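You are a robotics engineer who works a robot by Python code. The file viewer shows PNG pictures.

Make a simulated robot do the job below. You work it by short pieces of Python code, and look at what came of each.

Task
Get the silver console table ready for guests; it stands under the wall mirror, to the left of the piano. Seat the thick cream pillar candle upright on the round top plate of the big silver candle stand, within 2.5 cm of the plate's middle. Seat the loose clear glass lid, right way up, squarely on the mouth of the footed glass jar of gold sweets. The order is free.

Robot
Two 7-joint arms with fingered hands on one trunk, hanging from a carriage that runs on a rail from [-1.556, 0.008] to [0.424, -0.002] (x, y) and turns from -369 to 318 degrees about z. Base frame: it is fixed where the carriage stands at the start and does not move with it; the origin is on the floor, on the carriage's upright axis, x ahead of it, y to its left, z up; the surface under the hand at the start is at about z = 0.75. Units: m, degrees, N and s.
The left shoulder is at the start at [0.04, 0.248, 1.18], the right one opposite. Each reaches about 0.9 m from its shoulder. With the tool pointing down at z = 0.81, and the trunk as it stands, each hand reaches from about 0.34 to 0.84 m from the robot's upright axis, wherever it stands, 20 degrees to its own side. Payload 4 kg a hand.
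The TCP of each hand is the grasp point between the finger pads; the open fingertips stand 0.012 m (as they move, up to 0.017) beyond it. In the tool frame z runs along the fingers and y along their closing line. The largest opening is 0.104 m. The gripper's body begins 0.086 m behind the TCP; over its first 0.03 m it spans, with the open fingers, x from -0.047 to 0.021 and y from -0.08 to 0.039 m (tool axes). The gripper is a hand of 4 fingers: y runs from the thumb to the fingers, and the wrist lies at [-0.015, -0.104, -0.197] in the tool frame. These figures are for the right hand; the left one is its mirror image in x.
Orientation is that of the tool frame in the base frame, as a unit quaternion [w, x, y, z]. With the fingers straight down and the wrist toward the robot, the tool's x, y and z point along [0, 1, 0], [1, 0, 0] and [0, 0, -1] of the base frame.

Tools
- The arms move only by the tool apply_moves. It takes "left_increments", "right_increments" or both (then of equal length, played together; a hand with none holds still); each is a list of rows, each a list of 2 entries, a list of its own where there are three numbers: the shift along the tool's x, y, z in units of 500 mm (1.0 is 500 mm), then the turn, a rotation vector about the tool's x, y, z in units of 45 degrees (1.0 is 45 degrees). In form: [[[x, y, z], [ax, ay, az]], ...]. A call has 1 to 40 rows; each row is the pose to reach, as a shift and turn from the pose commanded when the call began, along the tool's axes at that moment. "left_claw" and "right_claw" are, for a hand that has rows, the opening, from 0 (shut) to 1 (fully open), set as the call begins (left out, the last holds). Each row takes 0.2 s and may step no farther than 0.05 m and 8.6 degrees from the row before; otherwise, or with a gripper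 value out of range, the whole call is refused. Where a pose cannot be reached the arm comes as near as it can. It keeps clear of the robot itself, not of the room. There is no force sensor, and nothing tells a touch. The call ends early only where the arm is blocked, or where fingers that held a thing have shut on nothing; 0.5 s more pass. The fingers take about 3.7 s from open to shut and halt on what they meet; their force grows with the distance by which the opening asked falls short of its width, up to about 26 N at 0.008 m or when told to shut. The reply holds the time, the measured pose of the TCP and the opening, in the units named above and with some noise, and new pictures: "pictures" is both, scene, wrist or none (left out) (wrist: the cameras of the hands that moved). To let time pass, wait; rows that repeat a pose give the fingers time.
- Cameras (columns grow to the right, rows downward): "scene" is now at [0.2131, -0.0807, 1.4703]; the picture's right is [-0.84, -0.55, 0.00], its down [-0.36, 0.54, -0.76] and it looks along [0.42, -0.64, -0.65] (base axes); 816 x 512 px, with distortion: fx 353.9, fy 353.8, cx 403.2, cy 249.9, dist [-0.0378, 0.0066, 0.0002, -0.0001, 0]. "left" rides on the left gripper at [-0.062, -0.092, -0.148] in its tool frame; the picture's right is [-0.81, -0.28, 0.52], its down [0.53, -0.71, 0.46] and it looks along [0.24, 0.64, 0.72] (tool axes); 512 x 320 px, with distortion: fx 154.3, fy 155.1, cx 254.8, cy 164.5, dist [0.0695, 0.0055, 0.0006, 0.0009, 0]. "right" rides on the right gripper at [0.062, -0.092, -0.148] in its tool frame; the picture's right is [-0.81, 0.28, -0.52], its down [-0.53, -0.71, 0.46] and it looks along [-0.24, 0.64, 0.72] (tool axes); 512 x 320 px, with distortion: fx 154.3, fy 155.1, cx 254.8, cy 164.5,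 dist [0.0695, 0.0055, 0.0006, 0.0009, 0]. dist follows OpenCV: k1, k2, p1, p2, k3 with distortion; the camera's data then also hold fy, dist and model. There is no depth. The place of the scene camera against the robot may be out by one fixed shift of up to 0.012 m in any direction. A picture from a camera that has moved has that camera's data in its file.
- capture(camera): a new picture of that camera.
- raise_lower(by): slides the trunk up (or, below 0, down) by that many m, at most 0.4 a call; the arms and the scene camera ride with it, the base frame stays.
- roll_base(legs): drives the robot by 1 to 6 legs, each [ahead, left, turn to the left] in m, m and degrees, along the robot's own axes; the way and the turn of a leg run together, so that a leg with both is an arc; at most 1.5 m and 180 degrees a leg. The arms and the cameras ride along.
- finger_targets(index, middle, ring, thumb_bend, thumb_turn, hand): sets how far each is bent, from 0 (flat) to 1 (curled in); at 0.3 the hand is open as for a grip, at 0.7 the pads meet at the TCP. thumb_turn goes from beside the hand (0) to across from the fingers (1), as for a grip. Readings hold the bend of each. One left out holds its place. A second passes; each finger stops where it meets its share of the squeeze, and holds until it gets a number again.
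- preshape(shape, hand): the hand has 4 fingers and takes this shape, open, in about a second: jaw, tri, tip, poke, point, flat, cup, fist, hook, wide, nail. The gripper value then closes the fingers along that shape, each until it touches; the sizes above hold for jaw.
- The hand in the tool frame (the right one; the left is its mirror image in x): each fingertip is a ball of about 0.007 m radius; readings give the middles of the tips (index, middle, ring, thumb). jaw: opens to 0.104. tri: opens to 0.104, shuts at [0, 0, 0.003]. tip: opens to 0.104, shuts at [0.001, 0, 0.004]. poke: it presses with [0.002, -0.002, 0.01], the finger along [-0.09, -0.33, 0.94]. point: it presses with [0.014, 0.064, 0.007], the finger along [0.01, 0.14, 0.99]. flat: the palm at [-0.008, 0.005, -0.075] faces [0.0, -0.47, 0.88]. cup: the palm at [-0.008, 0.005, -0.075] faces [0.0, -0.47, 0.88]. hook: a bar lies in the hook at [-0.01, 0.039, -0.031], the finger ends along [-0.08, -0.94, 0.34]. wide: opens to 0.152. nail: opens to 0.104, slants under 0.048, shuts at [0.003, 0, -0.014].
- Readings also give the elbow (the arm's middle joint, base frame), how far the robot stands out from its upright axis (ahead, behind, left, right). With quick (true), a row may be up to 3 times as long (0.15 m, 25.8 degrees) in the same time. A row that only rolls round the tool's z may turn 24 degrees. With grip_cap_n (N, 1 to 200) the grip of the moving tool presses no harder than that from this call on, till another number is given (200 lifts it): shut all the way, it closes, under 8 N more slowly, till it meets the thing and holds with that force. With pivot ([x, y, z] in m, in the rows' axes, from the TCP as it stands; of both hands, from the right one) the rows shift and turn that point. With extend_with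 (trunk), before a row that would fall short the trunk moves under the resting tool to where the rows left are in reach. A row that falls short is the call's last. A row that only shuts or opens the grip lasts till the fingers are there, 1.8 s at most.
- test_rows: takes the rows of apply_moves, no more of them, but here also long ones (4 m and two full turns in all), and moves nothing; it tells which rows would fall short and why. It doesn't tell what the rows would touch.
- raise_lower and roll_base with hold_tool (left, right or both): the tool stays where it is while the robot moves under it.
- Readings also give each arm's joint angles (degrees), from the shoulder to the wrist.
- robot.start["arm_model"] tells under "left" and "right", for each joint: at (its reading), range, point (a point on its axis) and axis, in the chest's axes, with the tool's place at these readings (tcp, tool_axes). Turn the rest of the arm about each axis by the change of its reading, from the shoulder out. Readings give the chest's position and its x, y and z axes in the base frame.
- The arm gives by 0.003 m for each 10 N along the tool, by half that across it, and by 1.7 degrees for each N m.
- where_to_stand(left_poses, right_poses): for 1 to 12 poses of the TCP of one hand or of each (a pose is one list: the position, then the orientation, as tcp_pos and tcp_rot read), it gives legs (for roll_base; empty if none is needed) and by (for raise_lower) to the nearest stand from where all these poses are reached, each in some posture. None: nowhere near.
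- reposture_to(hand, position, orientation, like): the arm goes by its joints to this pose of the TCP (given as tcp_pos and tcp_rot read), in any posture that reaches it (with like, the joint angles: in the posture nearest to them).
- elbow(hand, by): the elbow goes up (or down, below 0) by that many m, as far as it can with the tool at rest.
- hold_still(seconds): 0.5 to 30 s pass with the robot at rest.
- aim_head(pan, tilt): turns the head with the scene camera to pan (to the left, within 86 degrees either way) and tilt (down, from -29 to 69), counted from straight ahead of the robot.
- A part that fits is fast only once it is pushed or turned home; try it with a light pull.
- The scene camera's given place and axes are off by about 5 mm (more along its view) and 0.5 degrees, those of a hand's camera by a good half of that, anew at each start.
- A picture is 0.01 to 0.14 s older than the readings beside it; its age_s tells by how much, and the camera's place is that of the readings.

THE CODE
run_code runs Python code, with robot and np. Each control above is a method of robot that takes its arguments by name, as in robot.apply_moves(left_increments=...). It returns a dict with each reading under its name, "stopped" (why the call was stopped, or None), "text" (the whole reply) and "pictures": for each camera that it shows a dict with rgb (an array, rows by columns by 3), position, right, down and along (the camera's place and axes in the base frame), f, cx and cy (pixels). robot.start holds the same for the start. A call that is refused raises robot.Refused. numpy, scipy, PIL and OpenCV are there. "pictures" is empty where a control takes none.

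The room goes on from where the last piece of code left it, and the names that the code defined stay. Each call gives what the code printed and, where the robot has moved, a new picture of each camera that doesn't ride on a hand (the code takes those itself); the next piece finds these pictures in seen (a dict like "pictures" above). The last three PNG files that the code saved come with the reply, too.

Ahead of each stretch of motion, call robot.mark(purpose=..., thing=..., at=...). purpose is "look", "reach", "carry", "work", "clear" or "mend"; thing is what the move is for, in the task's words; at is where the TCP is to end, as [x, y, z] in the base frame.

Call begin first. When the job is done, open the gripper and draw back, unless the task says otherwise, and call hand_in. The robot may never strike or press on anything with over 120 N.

Request:
begin()

```text
The code runs in /workdir/runs/start0.
t: 0.0
left_tcp_pos: [0.4556, -0.0632, 1.2726]
left_tcp_rot: [0.0, 0.707, 0.707, 0.0]
left_opening: 0.1036
left_shape: jaw
left_bend: [0.3, 0.3, 0.3, 0.3, 0.97]
left_fingertips: [[-0.006, 0.0574, 0.0037], [0.011, 0.0588, 0.0042], [0.0282, 0.0598, 0.0004], [0.0003, -0.0592, 0.0023]]
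left_joint angles: [107.4, 6.2, -61.4, 91.0, 68.9, -115.2, 75.1]
left_elbow: [0.3471, 0.2552, 1.2899]
right_tcp_pos: [0.3507, -0.5056, 1.2518]
right_tcp_rot: [0.0, 0.707, 0.707, 0.0]
right_opening: 0.1039
right_shape: jaw
right_bend: [0.3, 0.3, 0.3, 0.3, 0.97]
right_fingertips: [[0.0052, 0.0576, 0.0039], [-0.0107, 0.059, 0.0036], [-0.0278, 0.0587, 0.0003], [0.0, -0.0588, 0.0016]]
right_joint angles: [11.3, 79.8, 46.6, 110.8, 88.4, -112.4, 14.3]
right_elbow: [0.0673, -0.5717, 1.1469]
trunk travel left (down, up): [-0.302, 0.461]
robot x, y, heading: [0.0018, -0.0023, -0.0]
stands out: [0.531, 0.094, 0.326, 0.636]
chest position: [-0.001, 0.0005, 1.1791]
chest axes: [[1.0, 0.0, 0.0], [0.0, 1.0, 0.0], [0.0, 0.0, 1.0]]
head pan, tilt: [-56.7, 40.4]
at 0 s; pictures: scene
```

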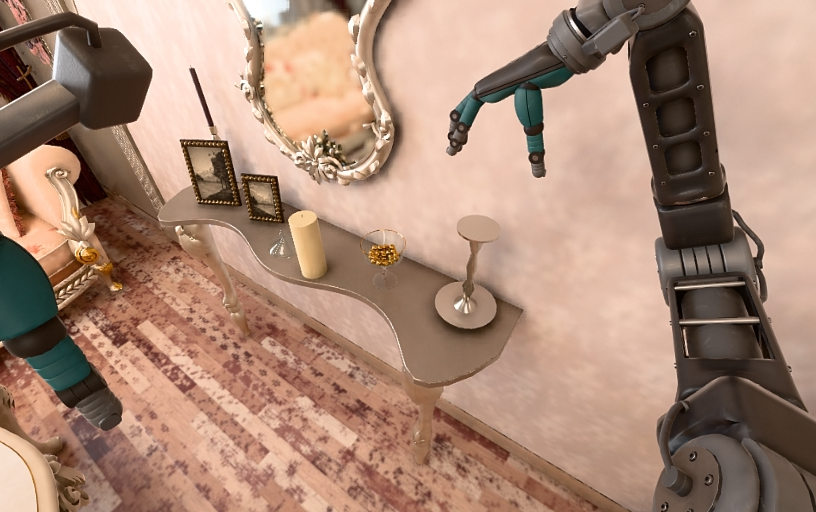

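```python
import numpy as np, cv2, json
from PIL import Image
s=robot.start
for k,v in s.items():
    if k not in('pictures',): print(k, v)
p=s['pictures']['scene']
print({k:v for k,v in p.items() if k!='rgb'})
im=Image.fromarray(p['rgb']).crop((240,170,540,400)).resize((1500,1150),Image.LANCZOS); im.save('z.png')
for c in ['left','right']:
    r=robot.capture(camera=c)
    q=r['pictures'][c]
    print({k:v for k,v in q.items() if k!='rgb'})
    Image.fromarray(q['rgb']).resize((1024,640),Image.LANCZOS).save(c+'.png')
```

```text
stopped None
text t: 0.0
left_tcp_pos: [0.4556, -0.0632, 1.2726]
left_tcp_rot: [0.0, 0.707, 0.707, 0.0]
left_opening: 0.1036
left_shape: jaw
left_bend: [0.3, 0.3, 0.3, 0.3, 0.97]
left_fingertips: [[-0.006, 0.0574, 0.0037], [0.011, 0.0588, 0.0042], [0.0282, 0.0598, 0.0004], [0.0003, -0.0592, 0.0023]]
left_joint angles: [107.4, 6.2, -61.4, 91.0, 68.9, -115.2, 75.1]
left_elbow: [0.3471, 0.2552, 1.2899]
right_tcp_pos: [0.3507, -0.5056, 1.2518]
right_tcp_rot: [0.0, 0.707, 0.707, 0.0]
right_opening: 0.1039
right_shape: jaw
right_bend: [0.3, 0.3, 0.3, 0.3, 0.97]
right_fingertips: [[0.0052, 0.0576, 0.0039], [-0.0107, 0.059, 0.0036], [-0.0278, 0.0587, 0.0003], [0.0, -0.0588, 0.0016]]
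right_joint angles: [11.3, 79.8, 46.6, 110.8, 88.4, -112.4, 14.3]
right_elbow: [0.0673, -0.5717, 1.1469]
trunk travel left (down, up): [-0.302, 0.461]
robot x, y, heading: [0.0018, -0.0023, -0.0]
stands out: [0.531, 0.094, 0.326, 0.636]
chest position: [-0.001, 0.0005, 1.1791]
chest axes: [[1.0, 0.0, 0.0], [0.0, 1.0, 0.0], [0.0, 0.0, 1.0]]
head pan, tilt: [-56.7, 40.4]
t 0.0
left_tcp_pos [0.4556, -0.0632, 1.2726]
left_tcp_rot [0.0, 0.707, 0.707, 0.0]
left_opening 0.1036
left_shape jaw
left_bend [0.3, 0.3, 0.3, 0.3, 0.97]
left_fingertips [[-0.006, 0.0574, 0.0037], [0.011, 0.0588, 0.0042], [0.0282, 0.0598, 0.0004], [0.0003, -0.0592, 0.0023]]
left_joint angles [107.4, 6.2, -61.4, 91.0, 68.9, -115.2, 75.1]
left_elbow [0.3471, 0.2552, 1.2899]
right_tcp_pos [0.3507, -0.5056, 1.2518]
right_tcp_rot [0.0, 0.707, 0.707, 0.0]
right_opening 0.1039
right_shape jaw
right_bend [0.3, 0.3, 0.3, 0.3, 0.97]
right_fingertips [[0.0052, 0.0576, 0.0039], [-0.0107, 0.059, 0.0036], [-0.0278, 0.0587, 0.0003], [0.0, -0.0588, 0.0016]]
right_joint angles [11.3, 79.8, 46.6, 110.8, 88.4, -112.4, 14.3]
right_elbow [0.0673, -0.5717, 1.1469]
trunk travel left (down, up) [-0.302, 0.461]
robot x, y, heading [0.0018, -0.0023, -0.0]
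stands out [0.531, 0.094, 0.326, 0.636]
chest position [-0.001, 0.0005, 1.1791]
chest axes [[1.0, 0.0, 0.0], [0.0, 1.0, 0.0], [0.0, 0.0, 1.0]]
head pan, tilt [-56.7, 40.4]
arm_model {'left': {'at': [107.43, 6.17, -61.39, 90.99, 68.92, -115.17, 75.08], 'range': [[-66.0, 170.0], [-23.0, 147.0], [-147.0, 147.0], [2.0, 144.0], [-164.0, 164.0], [-115.0, 115.0], [-172.0, 172.0]], 'point': [[0.04, 0.1765, 0.0], [0.04, 0.2483, 0.0], [0.1323, 0.2587, 0.029], [0.3461, 0.2563, 0.1116], [0.3674, 0.1608, 0.175], [0.3507, -0.0483, 0.2896], [0.3838, -0.0483, 0.2457]], 'axis': [[0.0, -1.0, 0.0], [-0.2995, 0.0, 0.9541], [-0.9486, -0.1075, -0.2978], [0.312, -0.476, -0.8222], [0.0698, 0.8746, -0.4798], [-0.7718, -0.2574, -0.5814], [-0.6017, 0.0, 0.7987]], 'slides': [False, False, False, False, False, False, False], 'tcp': [0.4551, -0.0633, 0.0924], 'tool_axes': [[0.0001, 1.0, 0.0], [1.0, -0.0001, -0.0002], [-0.0002, 0.0, -1.0]]}, 'right': {'at': [11.3, 79.75, 46.62, 110.77, 88.38, -112.38, 14.31], 'range': [[-66.0, 170.0], [-23.0, 147.0], [-147.0, 147.0], [2.0, 144.0], [-164.0, 164.0], [-115.0, 115.0], [-172.0, 172.0]], 'point': [[0.04, -0.1765, 0.0], [0.04, -0.2483, 0.0], [0.0434, -0.3441, -0.017], [0.0677, -0.5715, -0.0309], [0.1292, -0.5756, 0.0681], [0.2455, -0.5211, 0.2697], [0.2786, -0.5211, 0.2258]], 'axis': [[0.0, -1.0, 0.0], [-0.9806, 0.0, -0.1959], [0.0349, -0.9841, -0.1744], [-0.8451, -0.1222, 0.5204], [0.4864, 0.228, 0.8435], [0.1978, -0.969, 0.1479], [0.6017, 0.0009, -0.7987]], 'slides': [False, False, False, False, False, False, False], 'tcp': [0.3499, -0.5059, 0.0725], 'tool_axes': [[-0.0004, 1.0, 0.0008], [1.0, 0.0004, -0.0001], [-0.0001, 0.0008, -1.0]]}}
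{'position': array([ 0.2131, -0.0807,  1.4703]), 'right': array([-0.8354, -0.5496,  0.    ]), 'down': array([-0.3563,  0.5415, -0.7615]), 'along': array([ 0.4185, -0.6361, -0.6482]), 'f': 353.9, 'cx': 403.2, 'cy': 249.9, 'fy': 353.8, 'dist': array([-0.0378,  0.0066,  0.0002, -0.0001,  0.    ]), 'model': 'radial', 'age_s': 0.089}
{'position': array([ 0.3628, -0.1259,  1.4204]), 'right': array([-0.2754, -0.8111, -0.5159]), 'down': array([-0.713 ,  0.5323, -0.4563]), 'along': array([ 0.6448,  0.2421, -0.725 ]), 'f': 154.3, 'cx': 254.8, 'cy': 164.5, 'fy': 155.1, 'dist': array([0.0695, 0.0055, 0.0006, 0.0009, 0.    ]), 'model': 'radial', 'age_s': 0.097}
{'position': array([ 0.2587, -0.4432,  1.401 ]), 'right': array([ 0.2748, -0.8116,  0.5157]), 'down': array([-0.7129, -0.5318, -0.457 ]), 'along': array([ 0.6451, -0.242 , -0.7247]), 'f': 154.3, 'cx': 254.8, 'cy': 164.5, 'fy': 155.1, 'dist': array([0.0695, 0.0055, 0.0006, 0.0009, 0.    ]), 'model': 'radial', 'age_s': 0.096}
at 0 s; pictures: z.png, left.png, right.png
```

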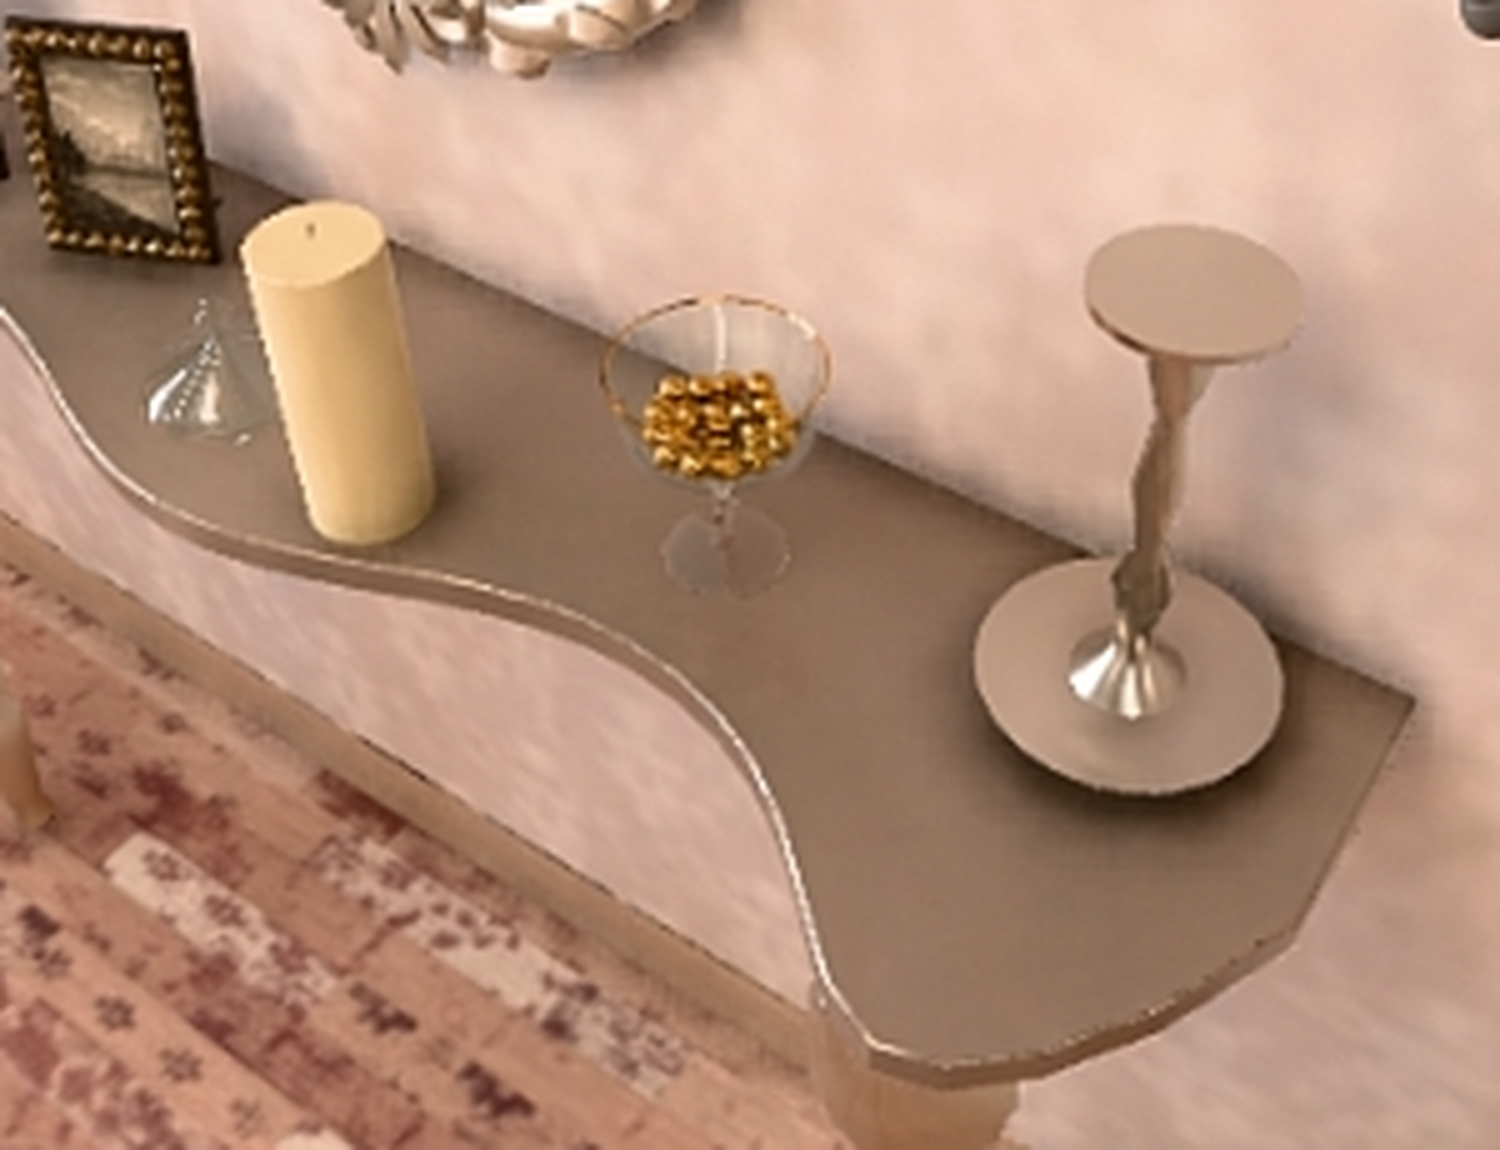

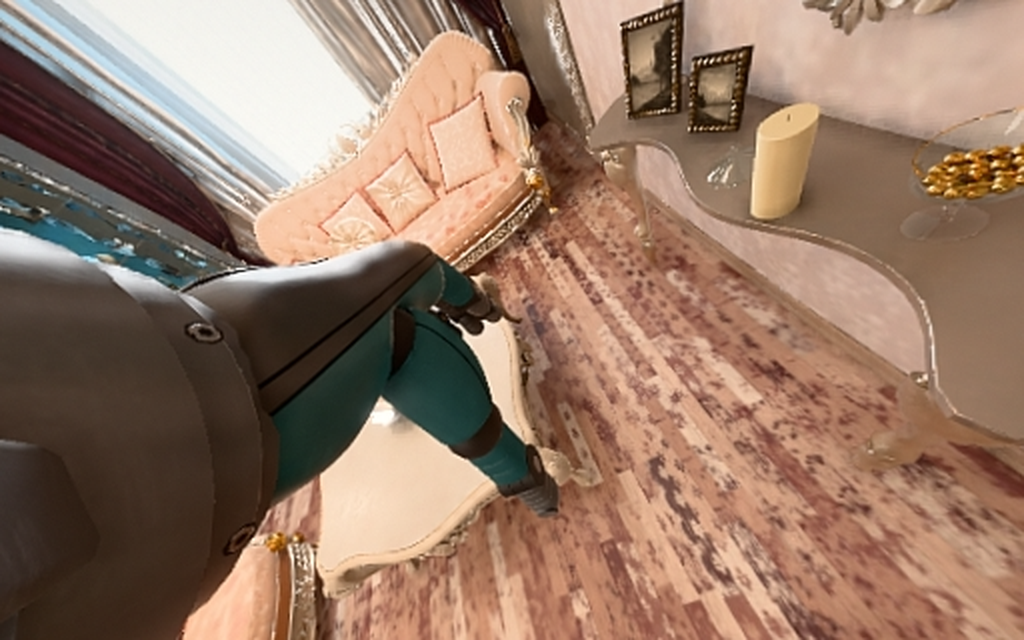

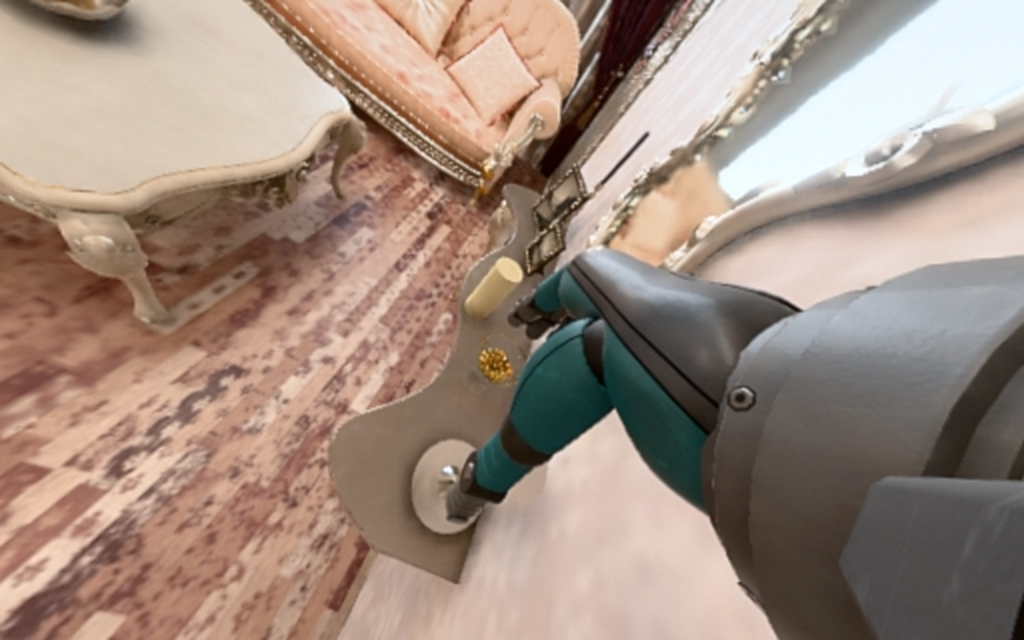

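```python
from scipy.spatial.transform import Rotation as Rot
from scipy.optimize import least_squares
def K_(c): return np.array([[c['f'],0,c['cx']],[0,c['fy'],c['cy']],[0,0,1.]])
def Rc(c):
    M=np.array([c['right'],c['down'],c['along']],float); u,_,vt=np.linalg.svd(M); return u@vt
def ray(c,u,v):
    x=cv2.undistortPointsIter(np.array([[[u,v]]],float),K_(c),np.array(c['dist'],float),None,None,(3,100,1e-10))[0,0]
    d=Rc(c).T@np.array([x[0],x[1],1]); return np.array(c['position'],float),d/np.linalg.norm(d)
def proj(c,P):
    P=np.atleast_2d(np.array(P,float)); Q=(P-c['position'])@Rc(c).T
    return cv2.projectPoints(Q.reshape(-1,1,3),np.zeros(3),np.zeros(3),K_(c),np.array(c['dist'],float))[0][:,0]
def atz(c,u,v,z):
    o,d=ray(c,u,v); return o+d*(z-o[2])/d[2]
def tri(obs):
    A=np.zeros((3,3));b=np.zeros(3)
    for c,u,v in obs:
        o,d=ray(c,u,v);M=np.eye(3)-np.outer(d,d);A+=M;b+=M@o
    P=np.linalg.solve(A,b)
    return P,[np.round(proj(c,P)[0]-[u,v],1) for c,u,v in obs]
def zoom(c,box,name,sc=6,pts=None,grid=True):
    x0,y0,x1,y1=box
    im=np.array(Image.fromarray(c['rgb']).crop(box).resize(((x1-x0)*sc,(y1-y0)*sc),Image.BICUBIC)).copy()
    if grid:
        for x in range((x0//10+1)*10,x1,10):
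            X=int((x-x0+.5)*sc); cv2.line(im,(X,0),(X,10),(0,0,255),1); cv2.putText(im,str(x),(X-12,22),0,.38,(0,0,255),1)
        for y in range((y0//10+1)*10,y1,10):
            Y=int((y-y0+.5)*sc); cv2.line(im,(0,Y),(10,Y),(0,0,255),1); cv2.putText(im,str(y),(12,Y+4),0,.38,(0,0,255),1)
    if pts is not None:
        for u,v in proj(c,pts):
            if abs(u)<5000 and abs(v)<5000: cv2.circle(im,(int((u-x0+.5)*sc),int((v-y0+.5)*sc)),1,(0,255,0),-1)
    Image.fromarray(im).save(name)
S0=s['pictures']['scene']; L0=robot.capture(camera='left')['pictures']['left']; R0=robot.capture(camera='right')['pictures']['right']
np.set_printoptions(precision=4,suppress=True)
zoom(S0,(255,195,425,305),'a.png',9)
zoom(L0,(340,40,512,140),'b.png',9)
zoom(R0,(150,110,290,300),'c.png',6)
```

```text
at 0 s; pictures: a.png, b.png, c.png
```

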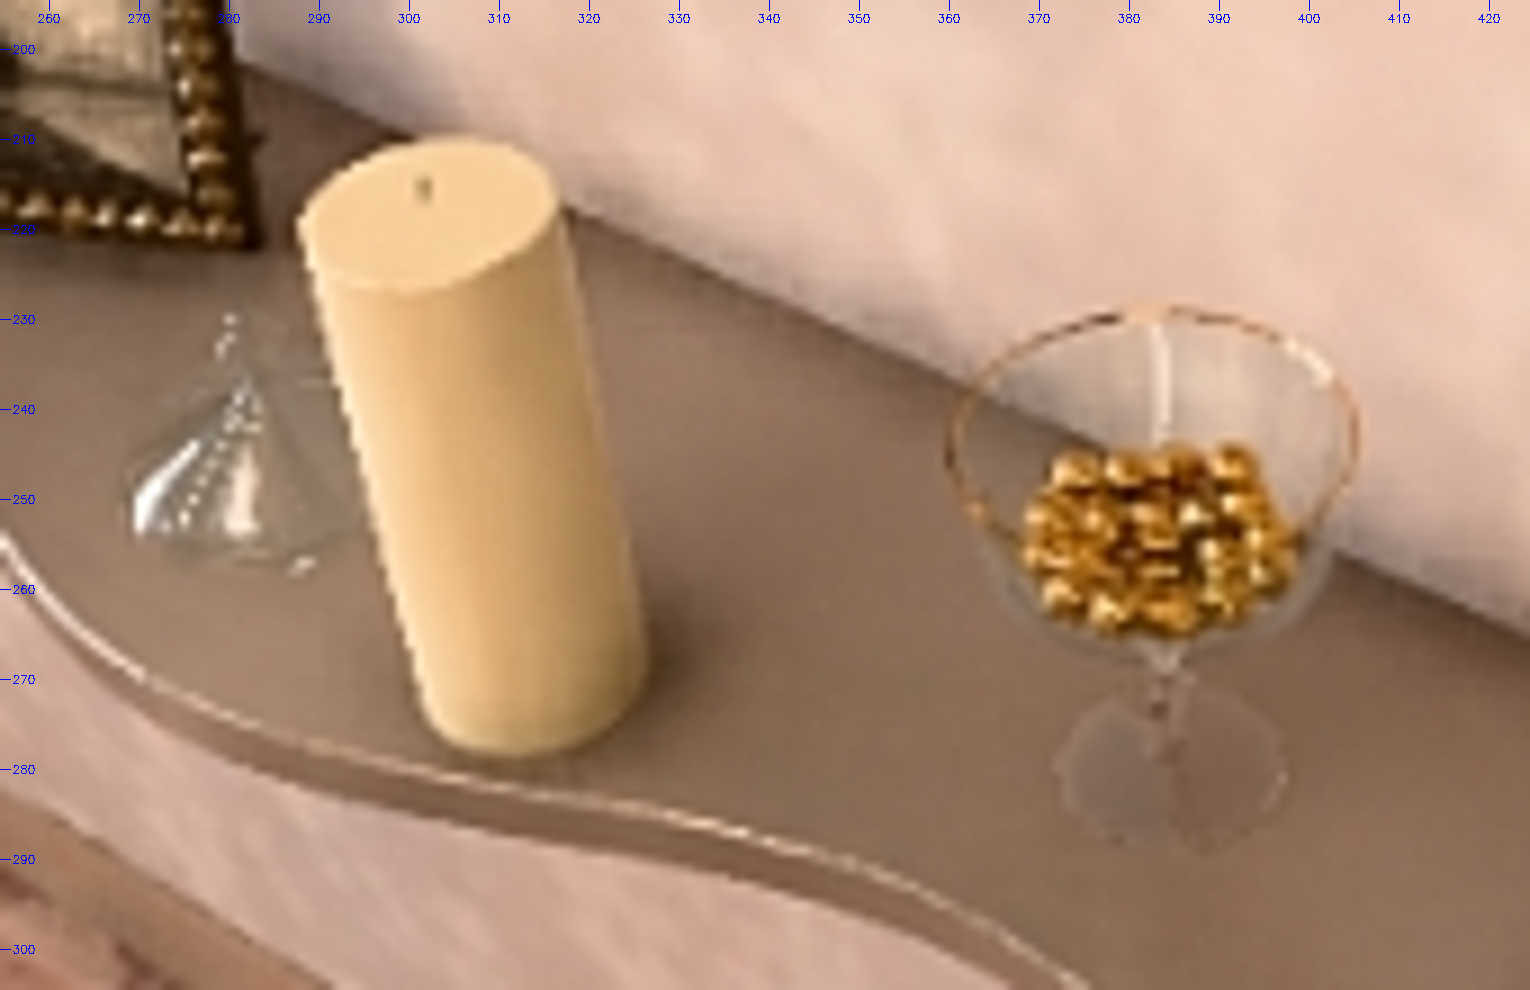

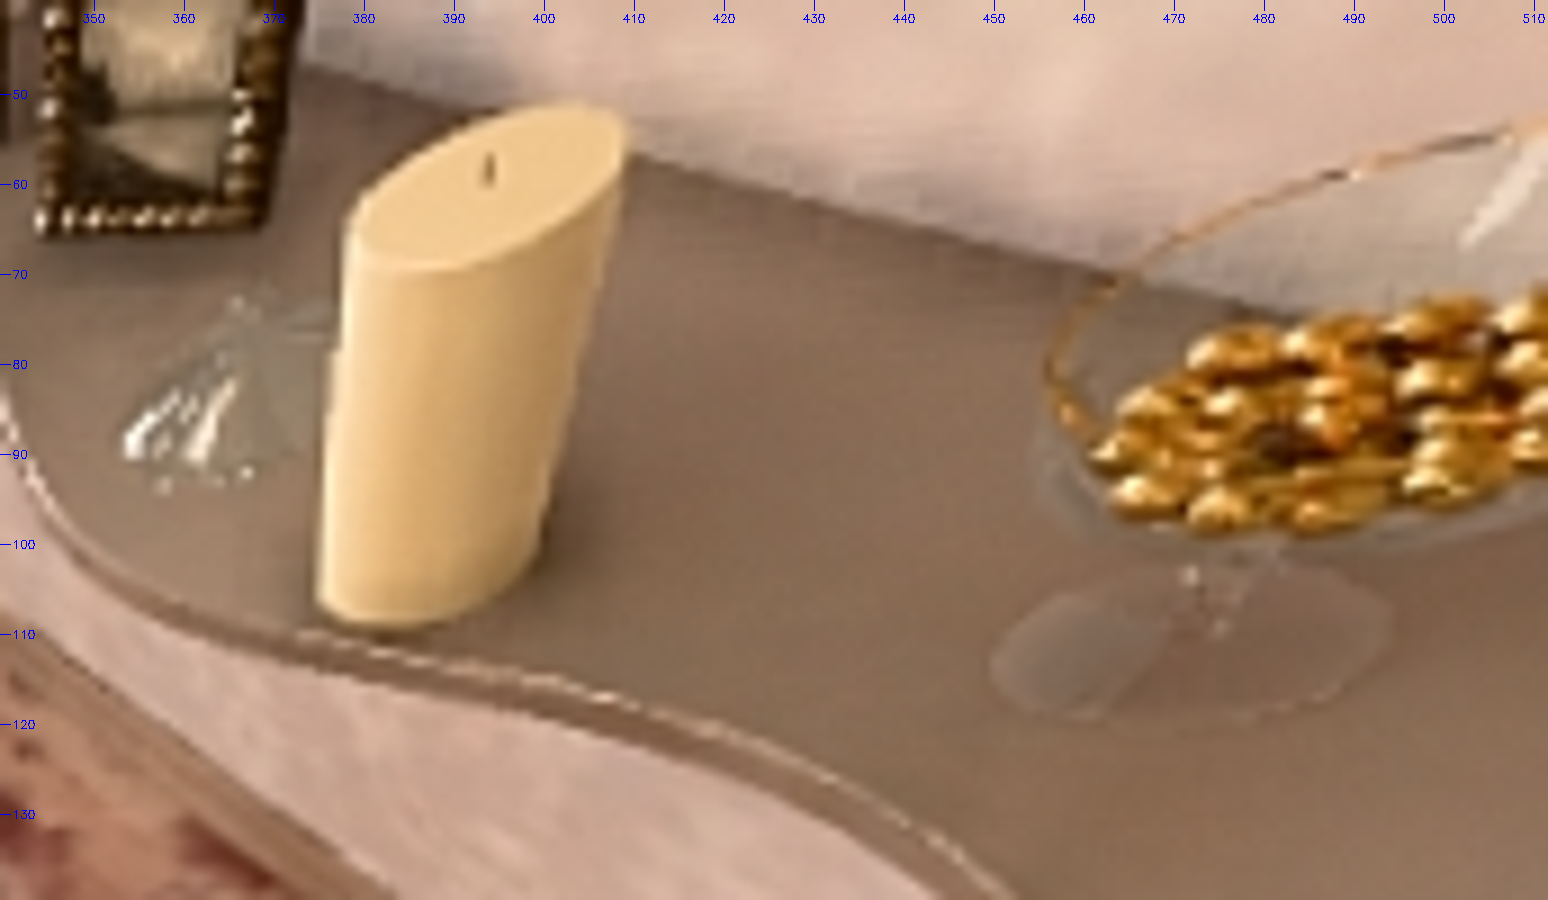

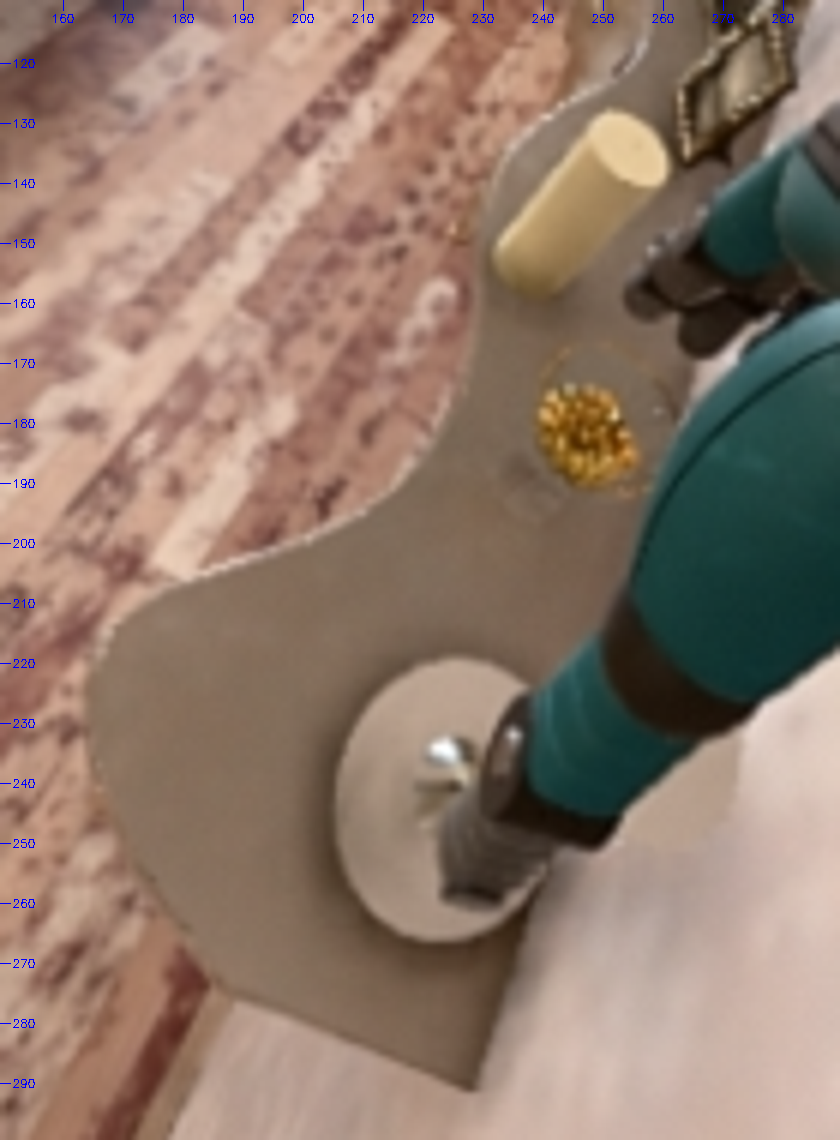

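```python
print('candle top',tri([(S0,302,218),(L0,393.7,60),(R0,254.2,134.2)]))
print('corner wall',tri([(S0,522.8,309.3),(R0,228.6,291.3)]))
print('corner2',tri([(S0,499,355),(R0,185,274)]))
print('jar foot',tri([(S0,384.6,280),(L0,471.5,110.5),(R0,238.5,190.5)]))
print('sweets',tri([(S0,383.2,254.5),(R0,247,182)]))
print('rim',tri([(S0,382.7,243.5),(R0,251,179.5)]))
print('stand base',tri([(S0,465.3,304),(R0,224,242)]))
print('frame bl',tri([(S0,283,222),(L0,369,64.5)]))
for z in (0.74,.75,.76):
  print(z,atz(S0,313.5,269.5,z),atz(L0,387,101,z),atz(R0,238,153.5,z))
zoom(S0,(420,200,540,340),'a.png',8)
zoom(S0,(255,215,310,270),'b.png',18)
```

```text
candle top (array([ 0.8214, -0.5407,  0.953 ]), [array([-0.9,  3.2]), array([ 2.6, -0.7]), array([ 1.2, -1.3])])
corner wall (array([ 0.2798, -0.7165,  0.795 ]), [array([-0.8, -0.2]), array([-0.2,  0.8])])
corner2 (array([ 0.2798, -0.5644,  0.7913]), [array([-0.5, -0.2]), array([-0.2,  0.5])])
jar foot (array([ 0.6384, -0.629 ,  0.7626]), [array([-0.8,  2.4]), array([ 4.2, -0.1]), array([ 1.1, -1.2])])
sweets (array([ 0.6195, -0.6124,  0.8829]), [array([1.2, 1.2]), array([ 0.5, -0.9])])
rim (array([ 0.6192, -0.6139,  0.9162]), [array([1.7, 1.7]), array([ 0.7, -1.3])])
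stand base (array([ 0.3953, -0.6334,  0.8196]), [array([0.9, 0.5]), array([ 0.3, -0.8])])
frame bl (array([ 1.058 , -0.6401,  0.7893]), [array([-1.8,  1.8]), array([ 1.9, -1.8])])
0.74 [ 0.8593 -0.574   0.74  ] [ 0.8549 -0.562   0.74  ] [ 0.8467 -0.5457  0.74  ]
0.75 [ 0.8505 -0.5673  0.75  ] [ 0.8477 -0.5556  0.75  ] [ 0.8378 -0.5441  0.75  ]
0.76 [ 0.8416 -0.5605  0.76  ] [ 0.8405 -0.5492  0.76  ] [ 0.8289 -0.5426  0.76  ]
at 0 s; pictures: a.png, b.png
```

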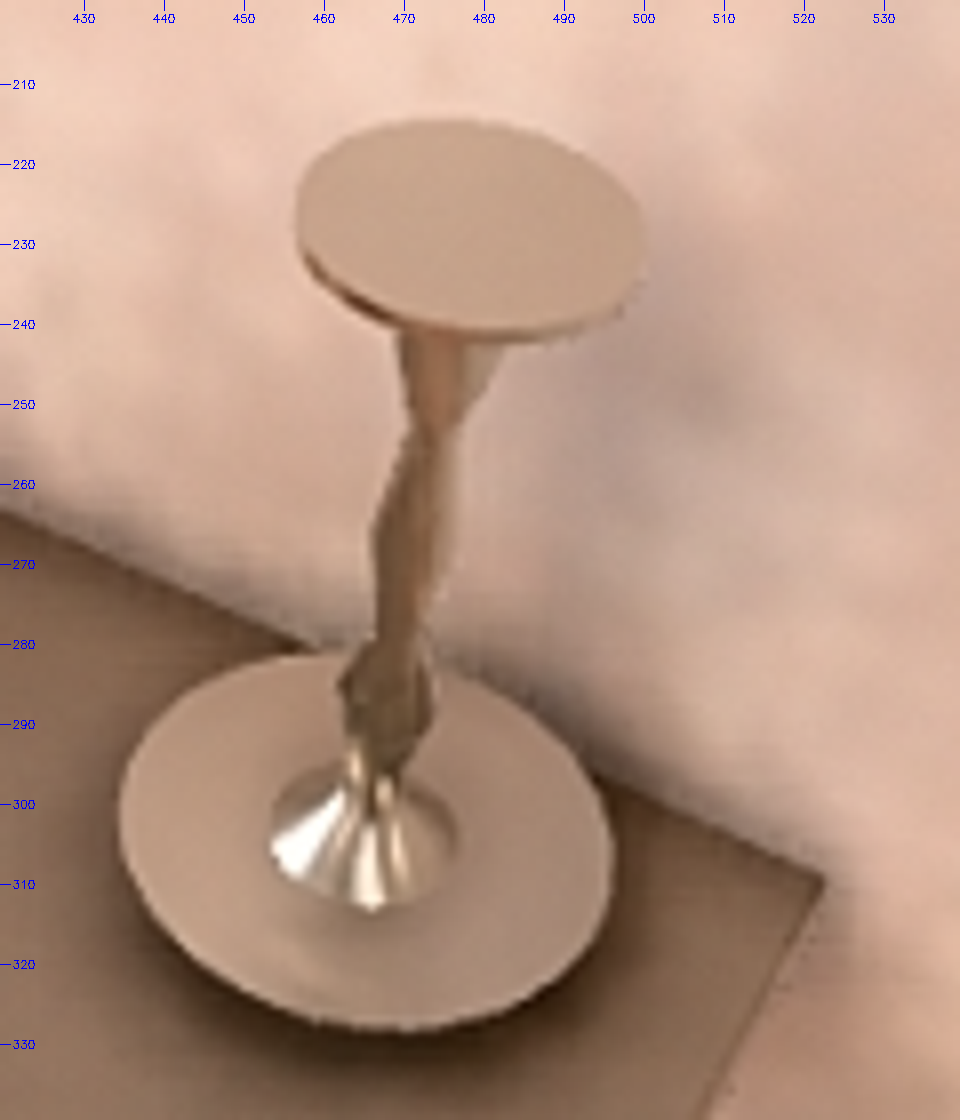

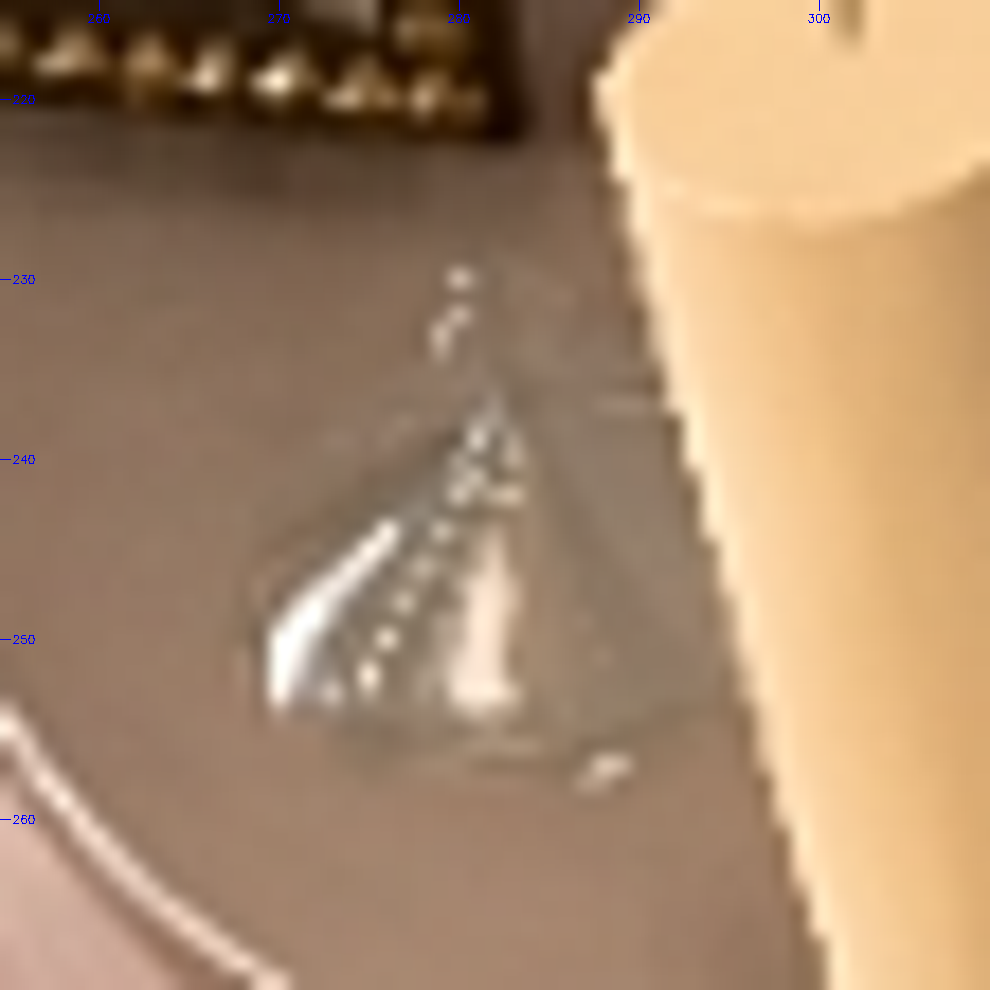

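```python
def cap(cam,n=6):
    L=[robot.capture(camera=cam)['pictures'][cam] for _ in range(n)]
    c=dict(L[-1]); c['f32']=np.mean([l['rgb'].astype(np.float32) for l in L],0); c['rgb']=np.clip(c['f32']+.5,0,255).astype(np.uint8)
    for k in('position','right','down','along'): c[k]=np.mean([l[k] for l in L],0)
    c['psd']=np.std([l['position'] for l in L],0); c['cam']=cam
    return c
S0=cap('scene');L0=cap('left');R0=cap('right')
print(S0['psd'],L0['psd'],R0['psd'])
AM=s['arm_model']
def fk(hand,q):
    m=AM[hand]; R=np.eye(3); t=np.zeros(3); pts=[]
    for i in range(7):
        p=np.array(m['point'][i]); a=np.array(m['axis'][i]); a=a/np.linalg.norm(a)
        pts.append(R@p+t)
        Ri=Rot.from_rotvec(a*np.radians(q[i]-m['at'][i])).as_matrix()
        t=R@(p-Ri@p)+t; R=R@Ri
    return R@np.array(m['tcp'])+t, R@np.array(m['tool_axes']).T, np.array(pts)
def Rz(d): return Rot.from_euler('z',d,degrees=True).as_matrix()
def down(b): return Rz(b)@np.array([[0,1,0],[1,0,0],[0,0,-1.]]).T
def quat(R):
    x,y,z,w=Rot.from_matrix(R).as_quat(); return [w,x,y,z]
def q2R(q): return Rot.from_quat([q[1],q[2],q[3],q[0]]).as_matrix()
def ik(hand,P,R,base,q0=None,w=0.0002):
    bx,hd,cz=base; B=Rz(hd); Pc=B.T@(np.array(P)-[bx,0,cz]); Rl=B.T@R
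    rg=np.array(AM[hand]['range']); q0=np.clip(np.array(AM[hand]['at'] if q0 is None else q0),rg[:,0]+1,rg[:,1]-1)
    def f(q):
        p,r,_=fk(hand,q)
        return np.r_[(p-Pc)*10,Rot.from_matrix(r@Rl.T).as_rotvec()*3,(q-q0)*w]
    r=least_squares(f,q0,bounds=(rg[:,0],rg[:,1]))
    p,rr,pts=fk(hand,r.x)
    return r.x,np.linalg.norm(p-Pc),np.degrees(np.linalg.norm(r.fun[3:6])/3),pts@B.T+[bx,0,cz]
def aty(c,u,v,y):
    o,d=ray(c,u,v); return o+d*(y-o[1])/d[1]
print('plate',aty(S0,478,227.5,-0.635),aty(S0,478,227.5,-0.65))
print('wall/floor',atz(S0,450,417,0),atz(S0,590,507,0),atz(S0,300,326,0))
print('mirror right edge',aty(S0,395,135,-0.70),aty(S0,390,0,-0.70),'bottom',aty(S0,340,185,-0.70))
print('picture right edge on wall',[aty(S0,815,v,-0.73) for v in (0,130,260,400)])
print('lid',atz(S0,285,246.5,0.78),atz(L0,367,84.5,0.78))
poses={'candle':([.83,-.55,.92],None),'cup':([.80,-.54,1.15],None),'stand':([.40,-.64,1.20],None),'lid':([.955,-.575,.83],None),'jar':([.625,-.62,.98],None)}
for base in [(.42,-75,1.18),(.42,-75,1.28),(.42,-85,1.18),(.42,-85,1.28),(.42,-85,1.35)]:
    print(base)
    for n,b in [('candle',-90),('candle',-120),('stand',-130),('stand',-150),('stand',-165),('lid',-80),('jar',-120),('jar',-140)]:
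        q,e,a,pts=ik('left',poses[n][0],down(b),base,q0=[70,40,-20,70,60,-70,30])
        print('  ',n,b,np.round(q),round(e,4),round(a,1),'elbow',pts[3].round(2),'reach',np.linalg.norm(pts[5]-pts[1]).round(3))
```

```text
[0. 0. 0.] [0. 0. 0.] [0. 0. 0.]
plate [ 0.3992 -0.635   1.0477] [ 0.4043 -0.65    1.0363]
wall/floor [ 0.4128 -0.7373  0.    ] [-0.1505 -0.7211  0.    ] [ 1.2737 -0.7285  0.    ]
mirror right edge [ 0.6421 -0.7     1.1607] [ 0.6485 -0.7     1.4085] bottom [ 0.8288 -0.7     0.9765]
picture right edge on wall [array([ 0.0841, -0.73  ,  1.4394]), array([ 0.0084, -0.73  ,  1.3064]), array([-0.0927, -0.73  ,  1.1321]), array([-0.2486, -0.73  ,  0.8694])]
lid [ 0.9694 -0.573   0.78  ] [ 0.9637 -0.5579  0.78  ]
(0.42, -75, 1.18)
   candle -90 [ 48.  44. -42.  94.  50. -71.  18.] 0.0 0.0 elbow [ 0.93 -0.11  1.03] reach 0.506
   candle -120 [ 49.  41. -36.  84.  70. -73. -22.] 0.0 0.0 elbow [ 0.92 -0.13  1.03] reach 0.545
   stand -130 [ 96. -19. -42.  36.  58. -84.  -7.] 0.0 0.0 elbow [ 0.63 -0.29  1.24] reach 0.662
   stand -150 [108. -23. -64.  12.  97. -80. -37.] 0.0041 0.6 elbow [ 0.59 -0.27  1.28] reach 0.679
   stand -165 [107. -23. -57.  11.  96. -85. -51.] 0.0188 2.7 elbow [ 0.6  -0.28  1.28] reach 0.679
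   lid -80 [ 46.  41. -39.  70.  49. -58.   9.] 0.0 0.0 elbow [ 0.91 -0.12  1.02] reach 0.59
   jar -120 [ 64.  19. -49.  78.  58. -75.  -1.] 0.0 0.0 elbow [ 0.83 -0.23  1.06] reach 0.563
   jar -140 [ 65.  15. -45.  69.  68. -79. -27.] 0.0 0.0 elbow [ 0.81 -0.24  1.06] reach 0.592
(0.42, -75, 1.28)
   candle -90 [ 41.  42. -44.  88.  45. -60.  17.] 0.0 0.0 elbow [ 0.91 -0.1   1.1 ] reach 0.528
   candle -120 [ 42.  39. -39.  78.  68. -63. -28.] 0.0 0.0 elbow [ 0.9  -0.11  1.1 ] reach 0.566
   stand -130 [ 83. -13. -50.  51.  56. -79.  -2.] 0.0 0.0 elbow [ 0.66 -0.3   1.26] reach 0.636
   stand -150 [ 85. -18. -42.  37.  63. -81. -29.] 0.0 0.0 elbow [ 0.63 -0.3   1.28] reach 0.66
   stand -165 [ 98. -23. -63.  12.  98. -80. -55.] 0.0033 0.5 elbow [ 0.6  -0.29  1.33] reach 0.679
   lid -80 [ 43.  35. -41.  57.  48. -46.   4.] 0.0 0.0 elbow [ 0.89 -0.13  1.09] reach 0.623
   jar -120 [ 56.  19. -52.  76.  54. -66.  -4.] 0.0 0.0 elbow [ 0.82 -0.21  1.12] reach 0.572
   jar -140 [ 57.  15. -47.  66.  66. -71. -33.] 0.0 0.0 elbow [ 0.8  -0.23  1.12] reach 0.601
(0.42, -85, 1.18)
   candle -90 [ 37.  62. -34. 104.  54. -67.  25.] 0.0 0.0 elbow [ 0.96 -0.12  1.06] reach 0.466
   candle -120 [ 36.  58. -27.  94.  75. -68. -17.] 0.0 0.0 elbow [ 0.95 -0.13  1.05] reach 0.506
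   stand -130 [ 90.  -2. -46.  57.  59. -89.   4.] 0.0 0.0 elbow [ 0.67 -0.34  1.2 ] reach 0.623
   stand -150 [ 91.  -5. -40.  47.  66. -91. -20.] 0.0 0.0 elbow [ 0.65 -0.34  1.21] reach 0.645
   stand -165 [ 96. -11. -33.  31.  68. -94. -41.] 0.0 0.0 elbow [ 0.62 -0.34  1.24] reach 0.668
   lid -80 [ 33.  58. -33.  81.  53. -55.  17.] 0.0 0.0 elbow [ 0.95 -0.12  1.04] reach 0.553
   jar -120 [ 58.  34. -44.  91.  59. -77.   5.] 0.0 0.0 elbow [ 0.86 -0.25  1.05] reach 0.519
   jar -140 [ 58.  31. -41.  83.  70. -80. -21.] 0.0 0.0 elbow [ 0.84 -0.26  1.05] reach 0.548
(0.42, -85, 1.28)
   candle -90 [ 30.  58. -38.  98.  47. -56.  26.] 0.0 0.0 elbow [ 0.95 -0.11  1.13] reach 0.489
   candle -120 [ 29.  55. -31.  88.  73. -58. -23.] 0.0 0.0 elbow [ 0.94 -0.12  1.12] reach 0.528
   stand -130 [ 79.   3. -50.  68.  57. -83.   7.] 0.0 0.0 elbow [ 0.69 -0.34  1.24] reach 0.596
   stand -150 [ 79.   0. -45.  59.  66. -85. -18.] 0.0 0.0 elbow [ 0.68 -0.34  1.24] reach 0.619
   stand -165 [ 81.  -4. -40.  48.  70. -89. -37.] 0.0 0.0 elbow [ 0.66 -0.34  1.25] reach 0.642
   lid -80 [ 30.  51. -35.  70.  50. -44.  14.] 0.0 0.0 elbow [ 0.92 -0.13  1.1 ] reach 0.589
   jar -120 [ 50.  34. -47.  88.  54. -66.   2.] 0.0 0.0 elbow [ 0.85 -0.23  1.11] reach 0.529
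   jar -140 [ 50.  31. -43.  80.  68. -70. -26.] 0.0 0.0 elbow [ 0.84 -0.24  1.11] reach 0.557
(0.42, -85, 1.35)
   candle -90 [ 26.  54. -40.  91.  43. -49.  25.] 0.0 0.0 elbow [ 0.93 -0.11  1.17] reach 0.517
   candle -120 [ 26.  50. -33.  81.  72. -51. -28.] 0.0 0.0 elbow [ 0.92 -0.12  1.16] reach 0.553
   stand -130 [ 72.   5. -53.  71.  54. -78.   7.] 0.0 0.0 elbow [ 0.7  -0.33  1.27] reach 0.586
   stand -150 [ 72.   2. -48.  63.  64. -79. -19.] 0.0 0.0 elbow [ 0.69 -0.33  1.27] reach 0.609
   stand -165 [ 74.  -2. -44.  53.  69. -84. -38.] 0.0 0.0 elbow [ 0.67 -0.34  1.28] reach 0.633
   lid -80 [ 30.  44. -36.  58.  50. -36.   7.] 0.0 0.0 elbow [ 0.89 -0.14  1.15] reach 0.622
   jar -120 [ 45.  33. -49.  83.  52. -59.  -0.] 0.0 0.0 elbow [ 0.84 -0.22  1.16] reach 0.547
   jar -140 [ 46.  29. -44.  75.  66. -63. -31.] 0.0 0.0 elbow [ 0.83 -0.23  1.16] reach 0.574
at 0 s; pictures: none, as the robot has not moved
```

```python
robot.mark(purpose='reach',thing='cream pillar candle',at=[0.397,-0.46,1.27])
r=robot.roll_base(legs=[[0.42,0.22,-85]]); print(r['text'])
S1=cap('scene')
r=robot.aim_head(pan=20,tilt=48); print(r['head pan, tilt'])
S2=cap('scene');L2=cap('left');R2=cap('right')
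def big(c,name,sc=2): Image.fromarray(c['rgb']).resize((c['rgb'].shape[1]*sc,c['rgb'].shape[0]*sc),Image.BICUBIC).save(name)
big(L2,'a.png');big(R2,'b.png');big(S1,'c.png',1)
r2=r
```

```text
t: 4.0
left_tcp_pos: [0.3916, -0.4605, 1.2718]
left_tcp_rot: [0.0, 0.999, 0.037, 0.0]
left_opening: 0.1036
left_shape: jaw
left_bend: [0.3, 0.3, 0.3, 0.3, 0.97]
left_fingertips: [[-0.006, 0.0574, 0.0037], [0.011, 0.0588, 0.0042], [0.0282, 0.0598, 0.0004], [0.0003, -0.0592, 0.0023]]
left_joint angles: [107.4, 6.2, -61.4, 91.0, 68.9, -115.2, 75.1]
left_elbow: [0.7032, -0.3279, 1.2921]
right_tcp_pos: [-0.0584, -0.3896, 1.2527]
right_tcp_rot: [0.0, 0.999, 0.038, 0.0]
right_opening: 0.1039
right_shape: jaw
right_bend: [0.3, 0.3, 0.3, 0.3, 0.97]
right_fingertips: [[0.0052, 0.0576, 0.0039], [-0.0107, 0.059, 0.0036], [-0.0278, 0.0587, 0.0003], [0.0, -0.0588, 0.0016]]
right_joint angles: [11.3, 79.7, 46.6, 110.8, 88.4, -112.4, 14.3]
right_elbow: [-0.1449, -0.112, 1.1481]
trunk travel left (down, up): [-0.302, 0.461]
robot x, y, heading: [0.4214, 0.0004, -85.4]
stands out: [0.532, 0.094, 0.326, 0.636]
chest position: [0.4203, -0.0021, 1.1792]
chest axes: [[0.0768, -0.997, 0.0004], [0.997, 0.0768, -0.0001], [0.0001, 0.0004, 1.0]]
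head pan, tilt: [-56.7, 40.4]
cut short: leg 1
[19.9, 48.0]
at 6 s; pictures: scene, a.png, b.png, c.png
```

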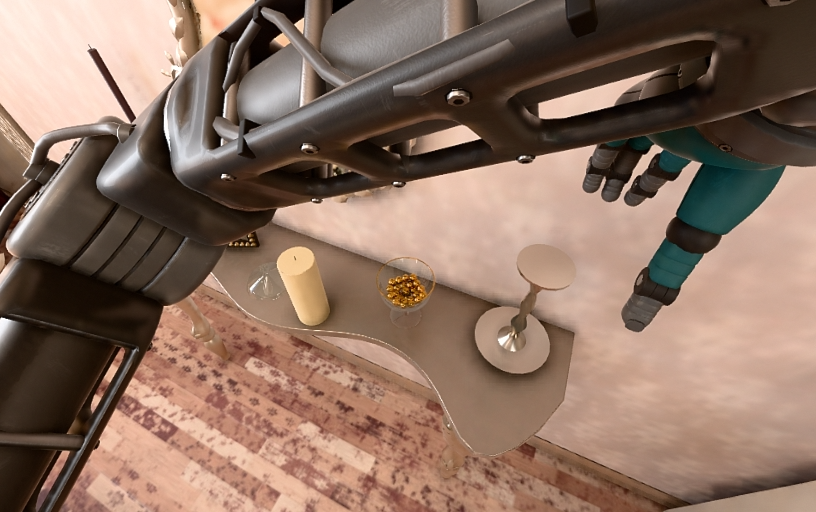

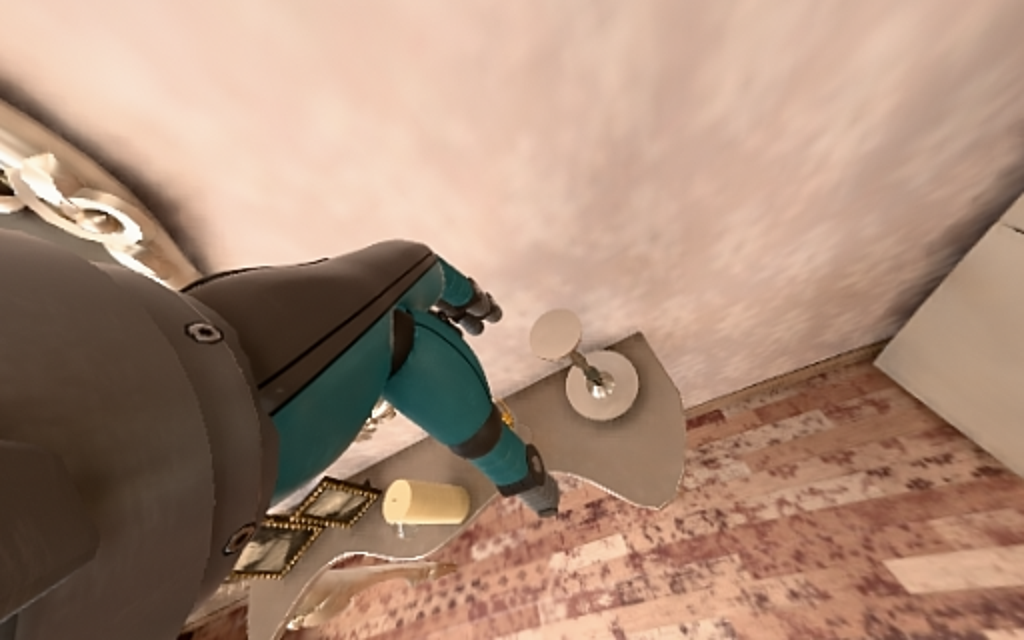

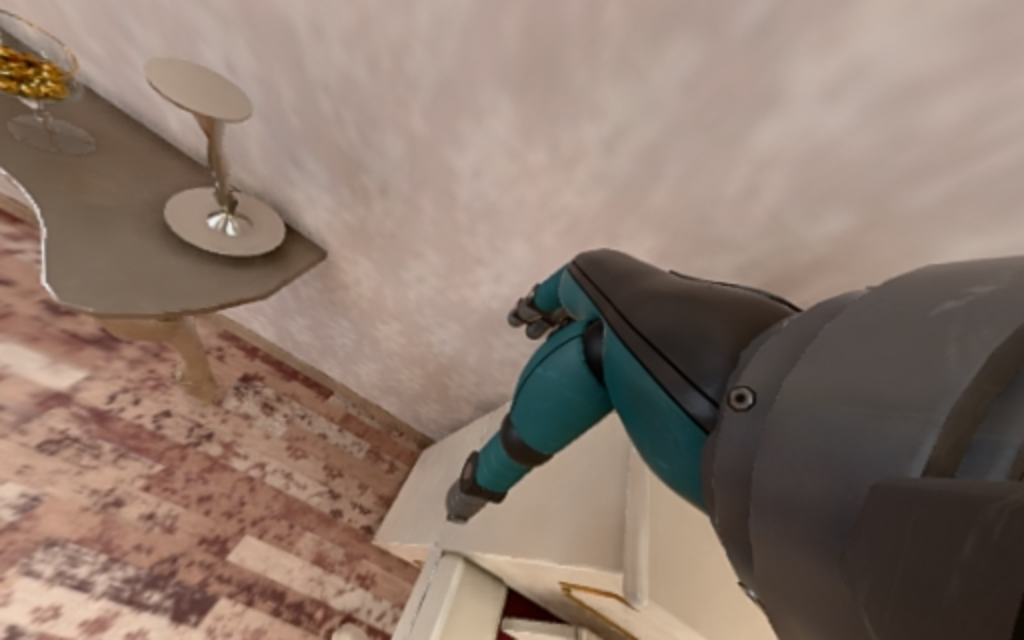

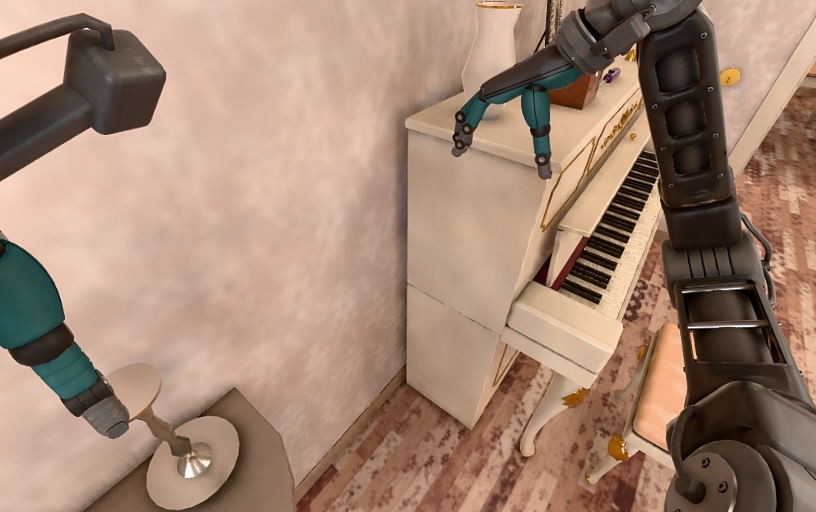

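```python
print({k:S2[k] for k in('position','along')})
zoom(S2,(235,230,445,340),'a.png',7)
zoom(S2,(460,230,590,410),'b.png',6)
zoom(L2,(180,145,350,275),'c.png',8)
```

```text
{'position': array([ 0.4687, -0.2426,  1.4581]), 'along': array([ 0.2753, -0.6104, -0.7427])}
at 6 s; pictures: a.png, b.png, c.png
```

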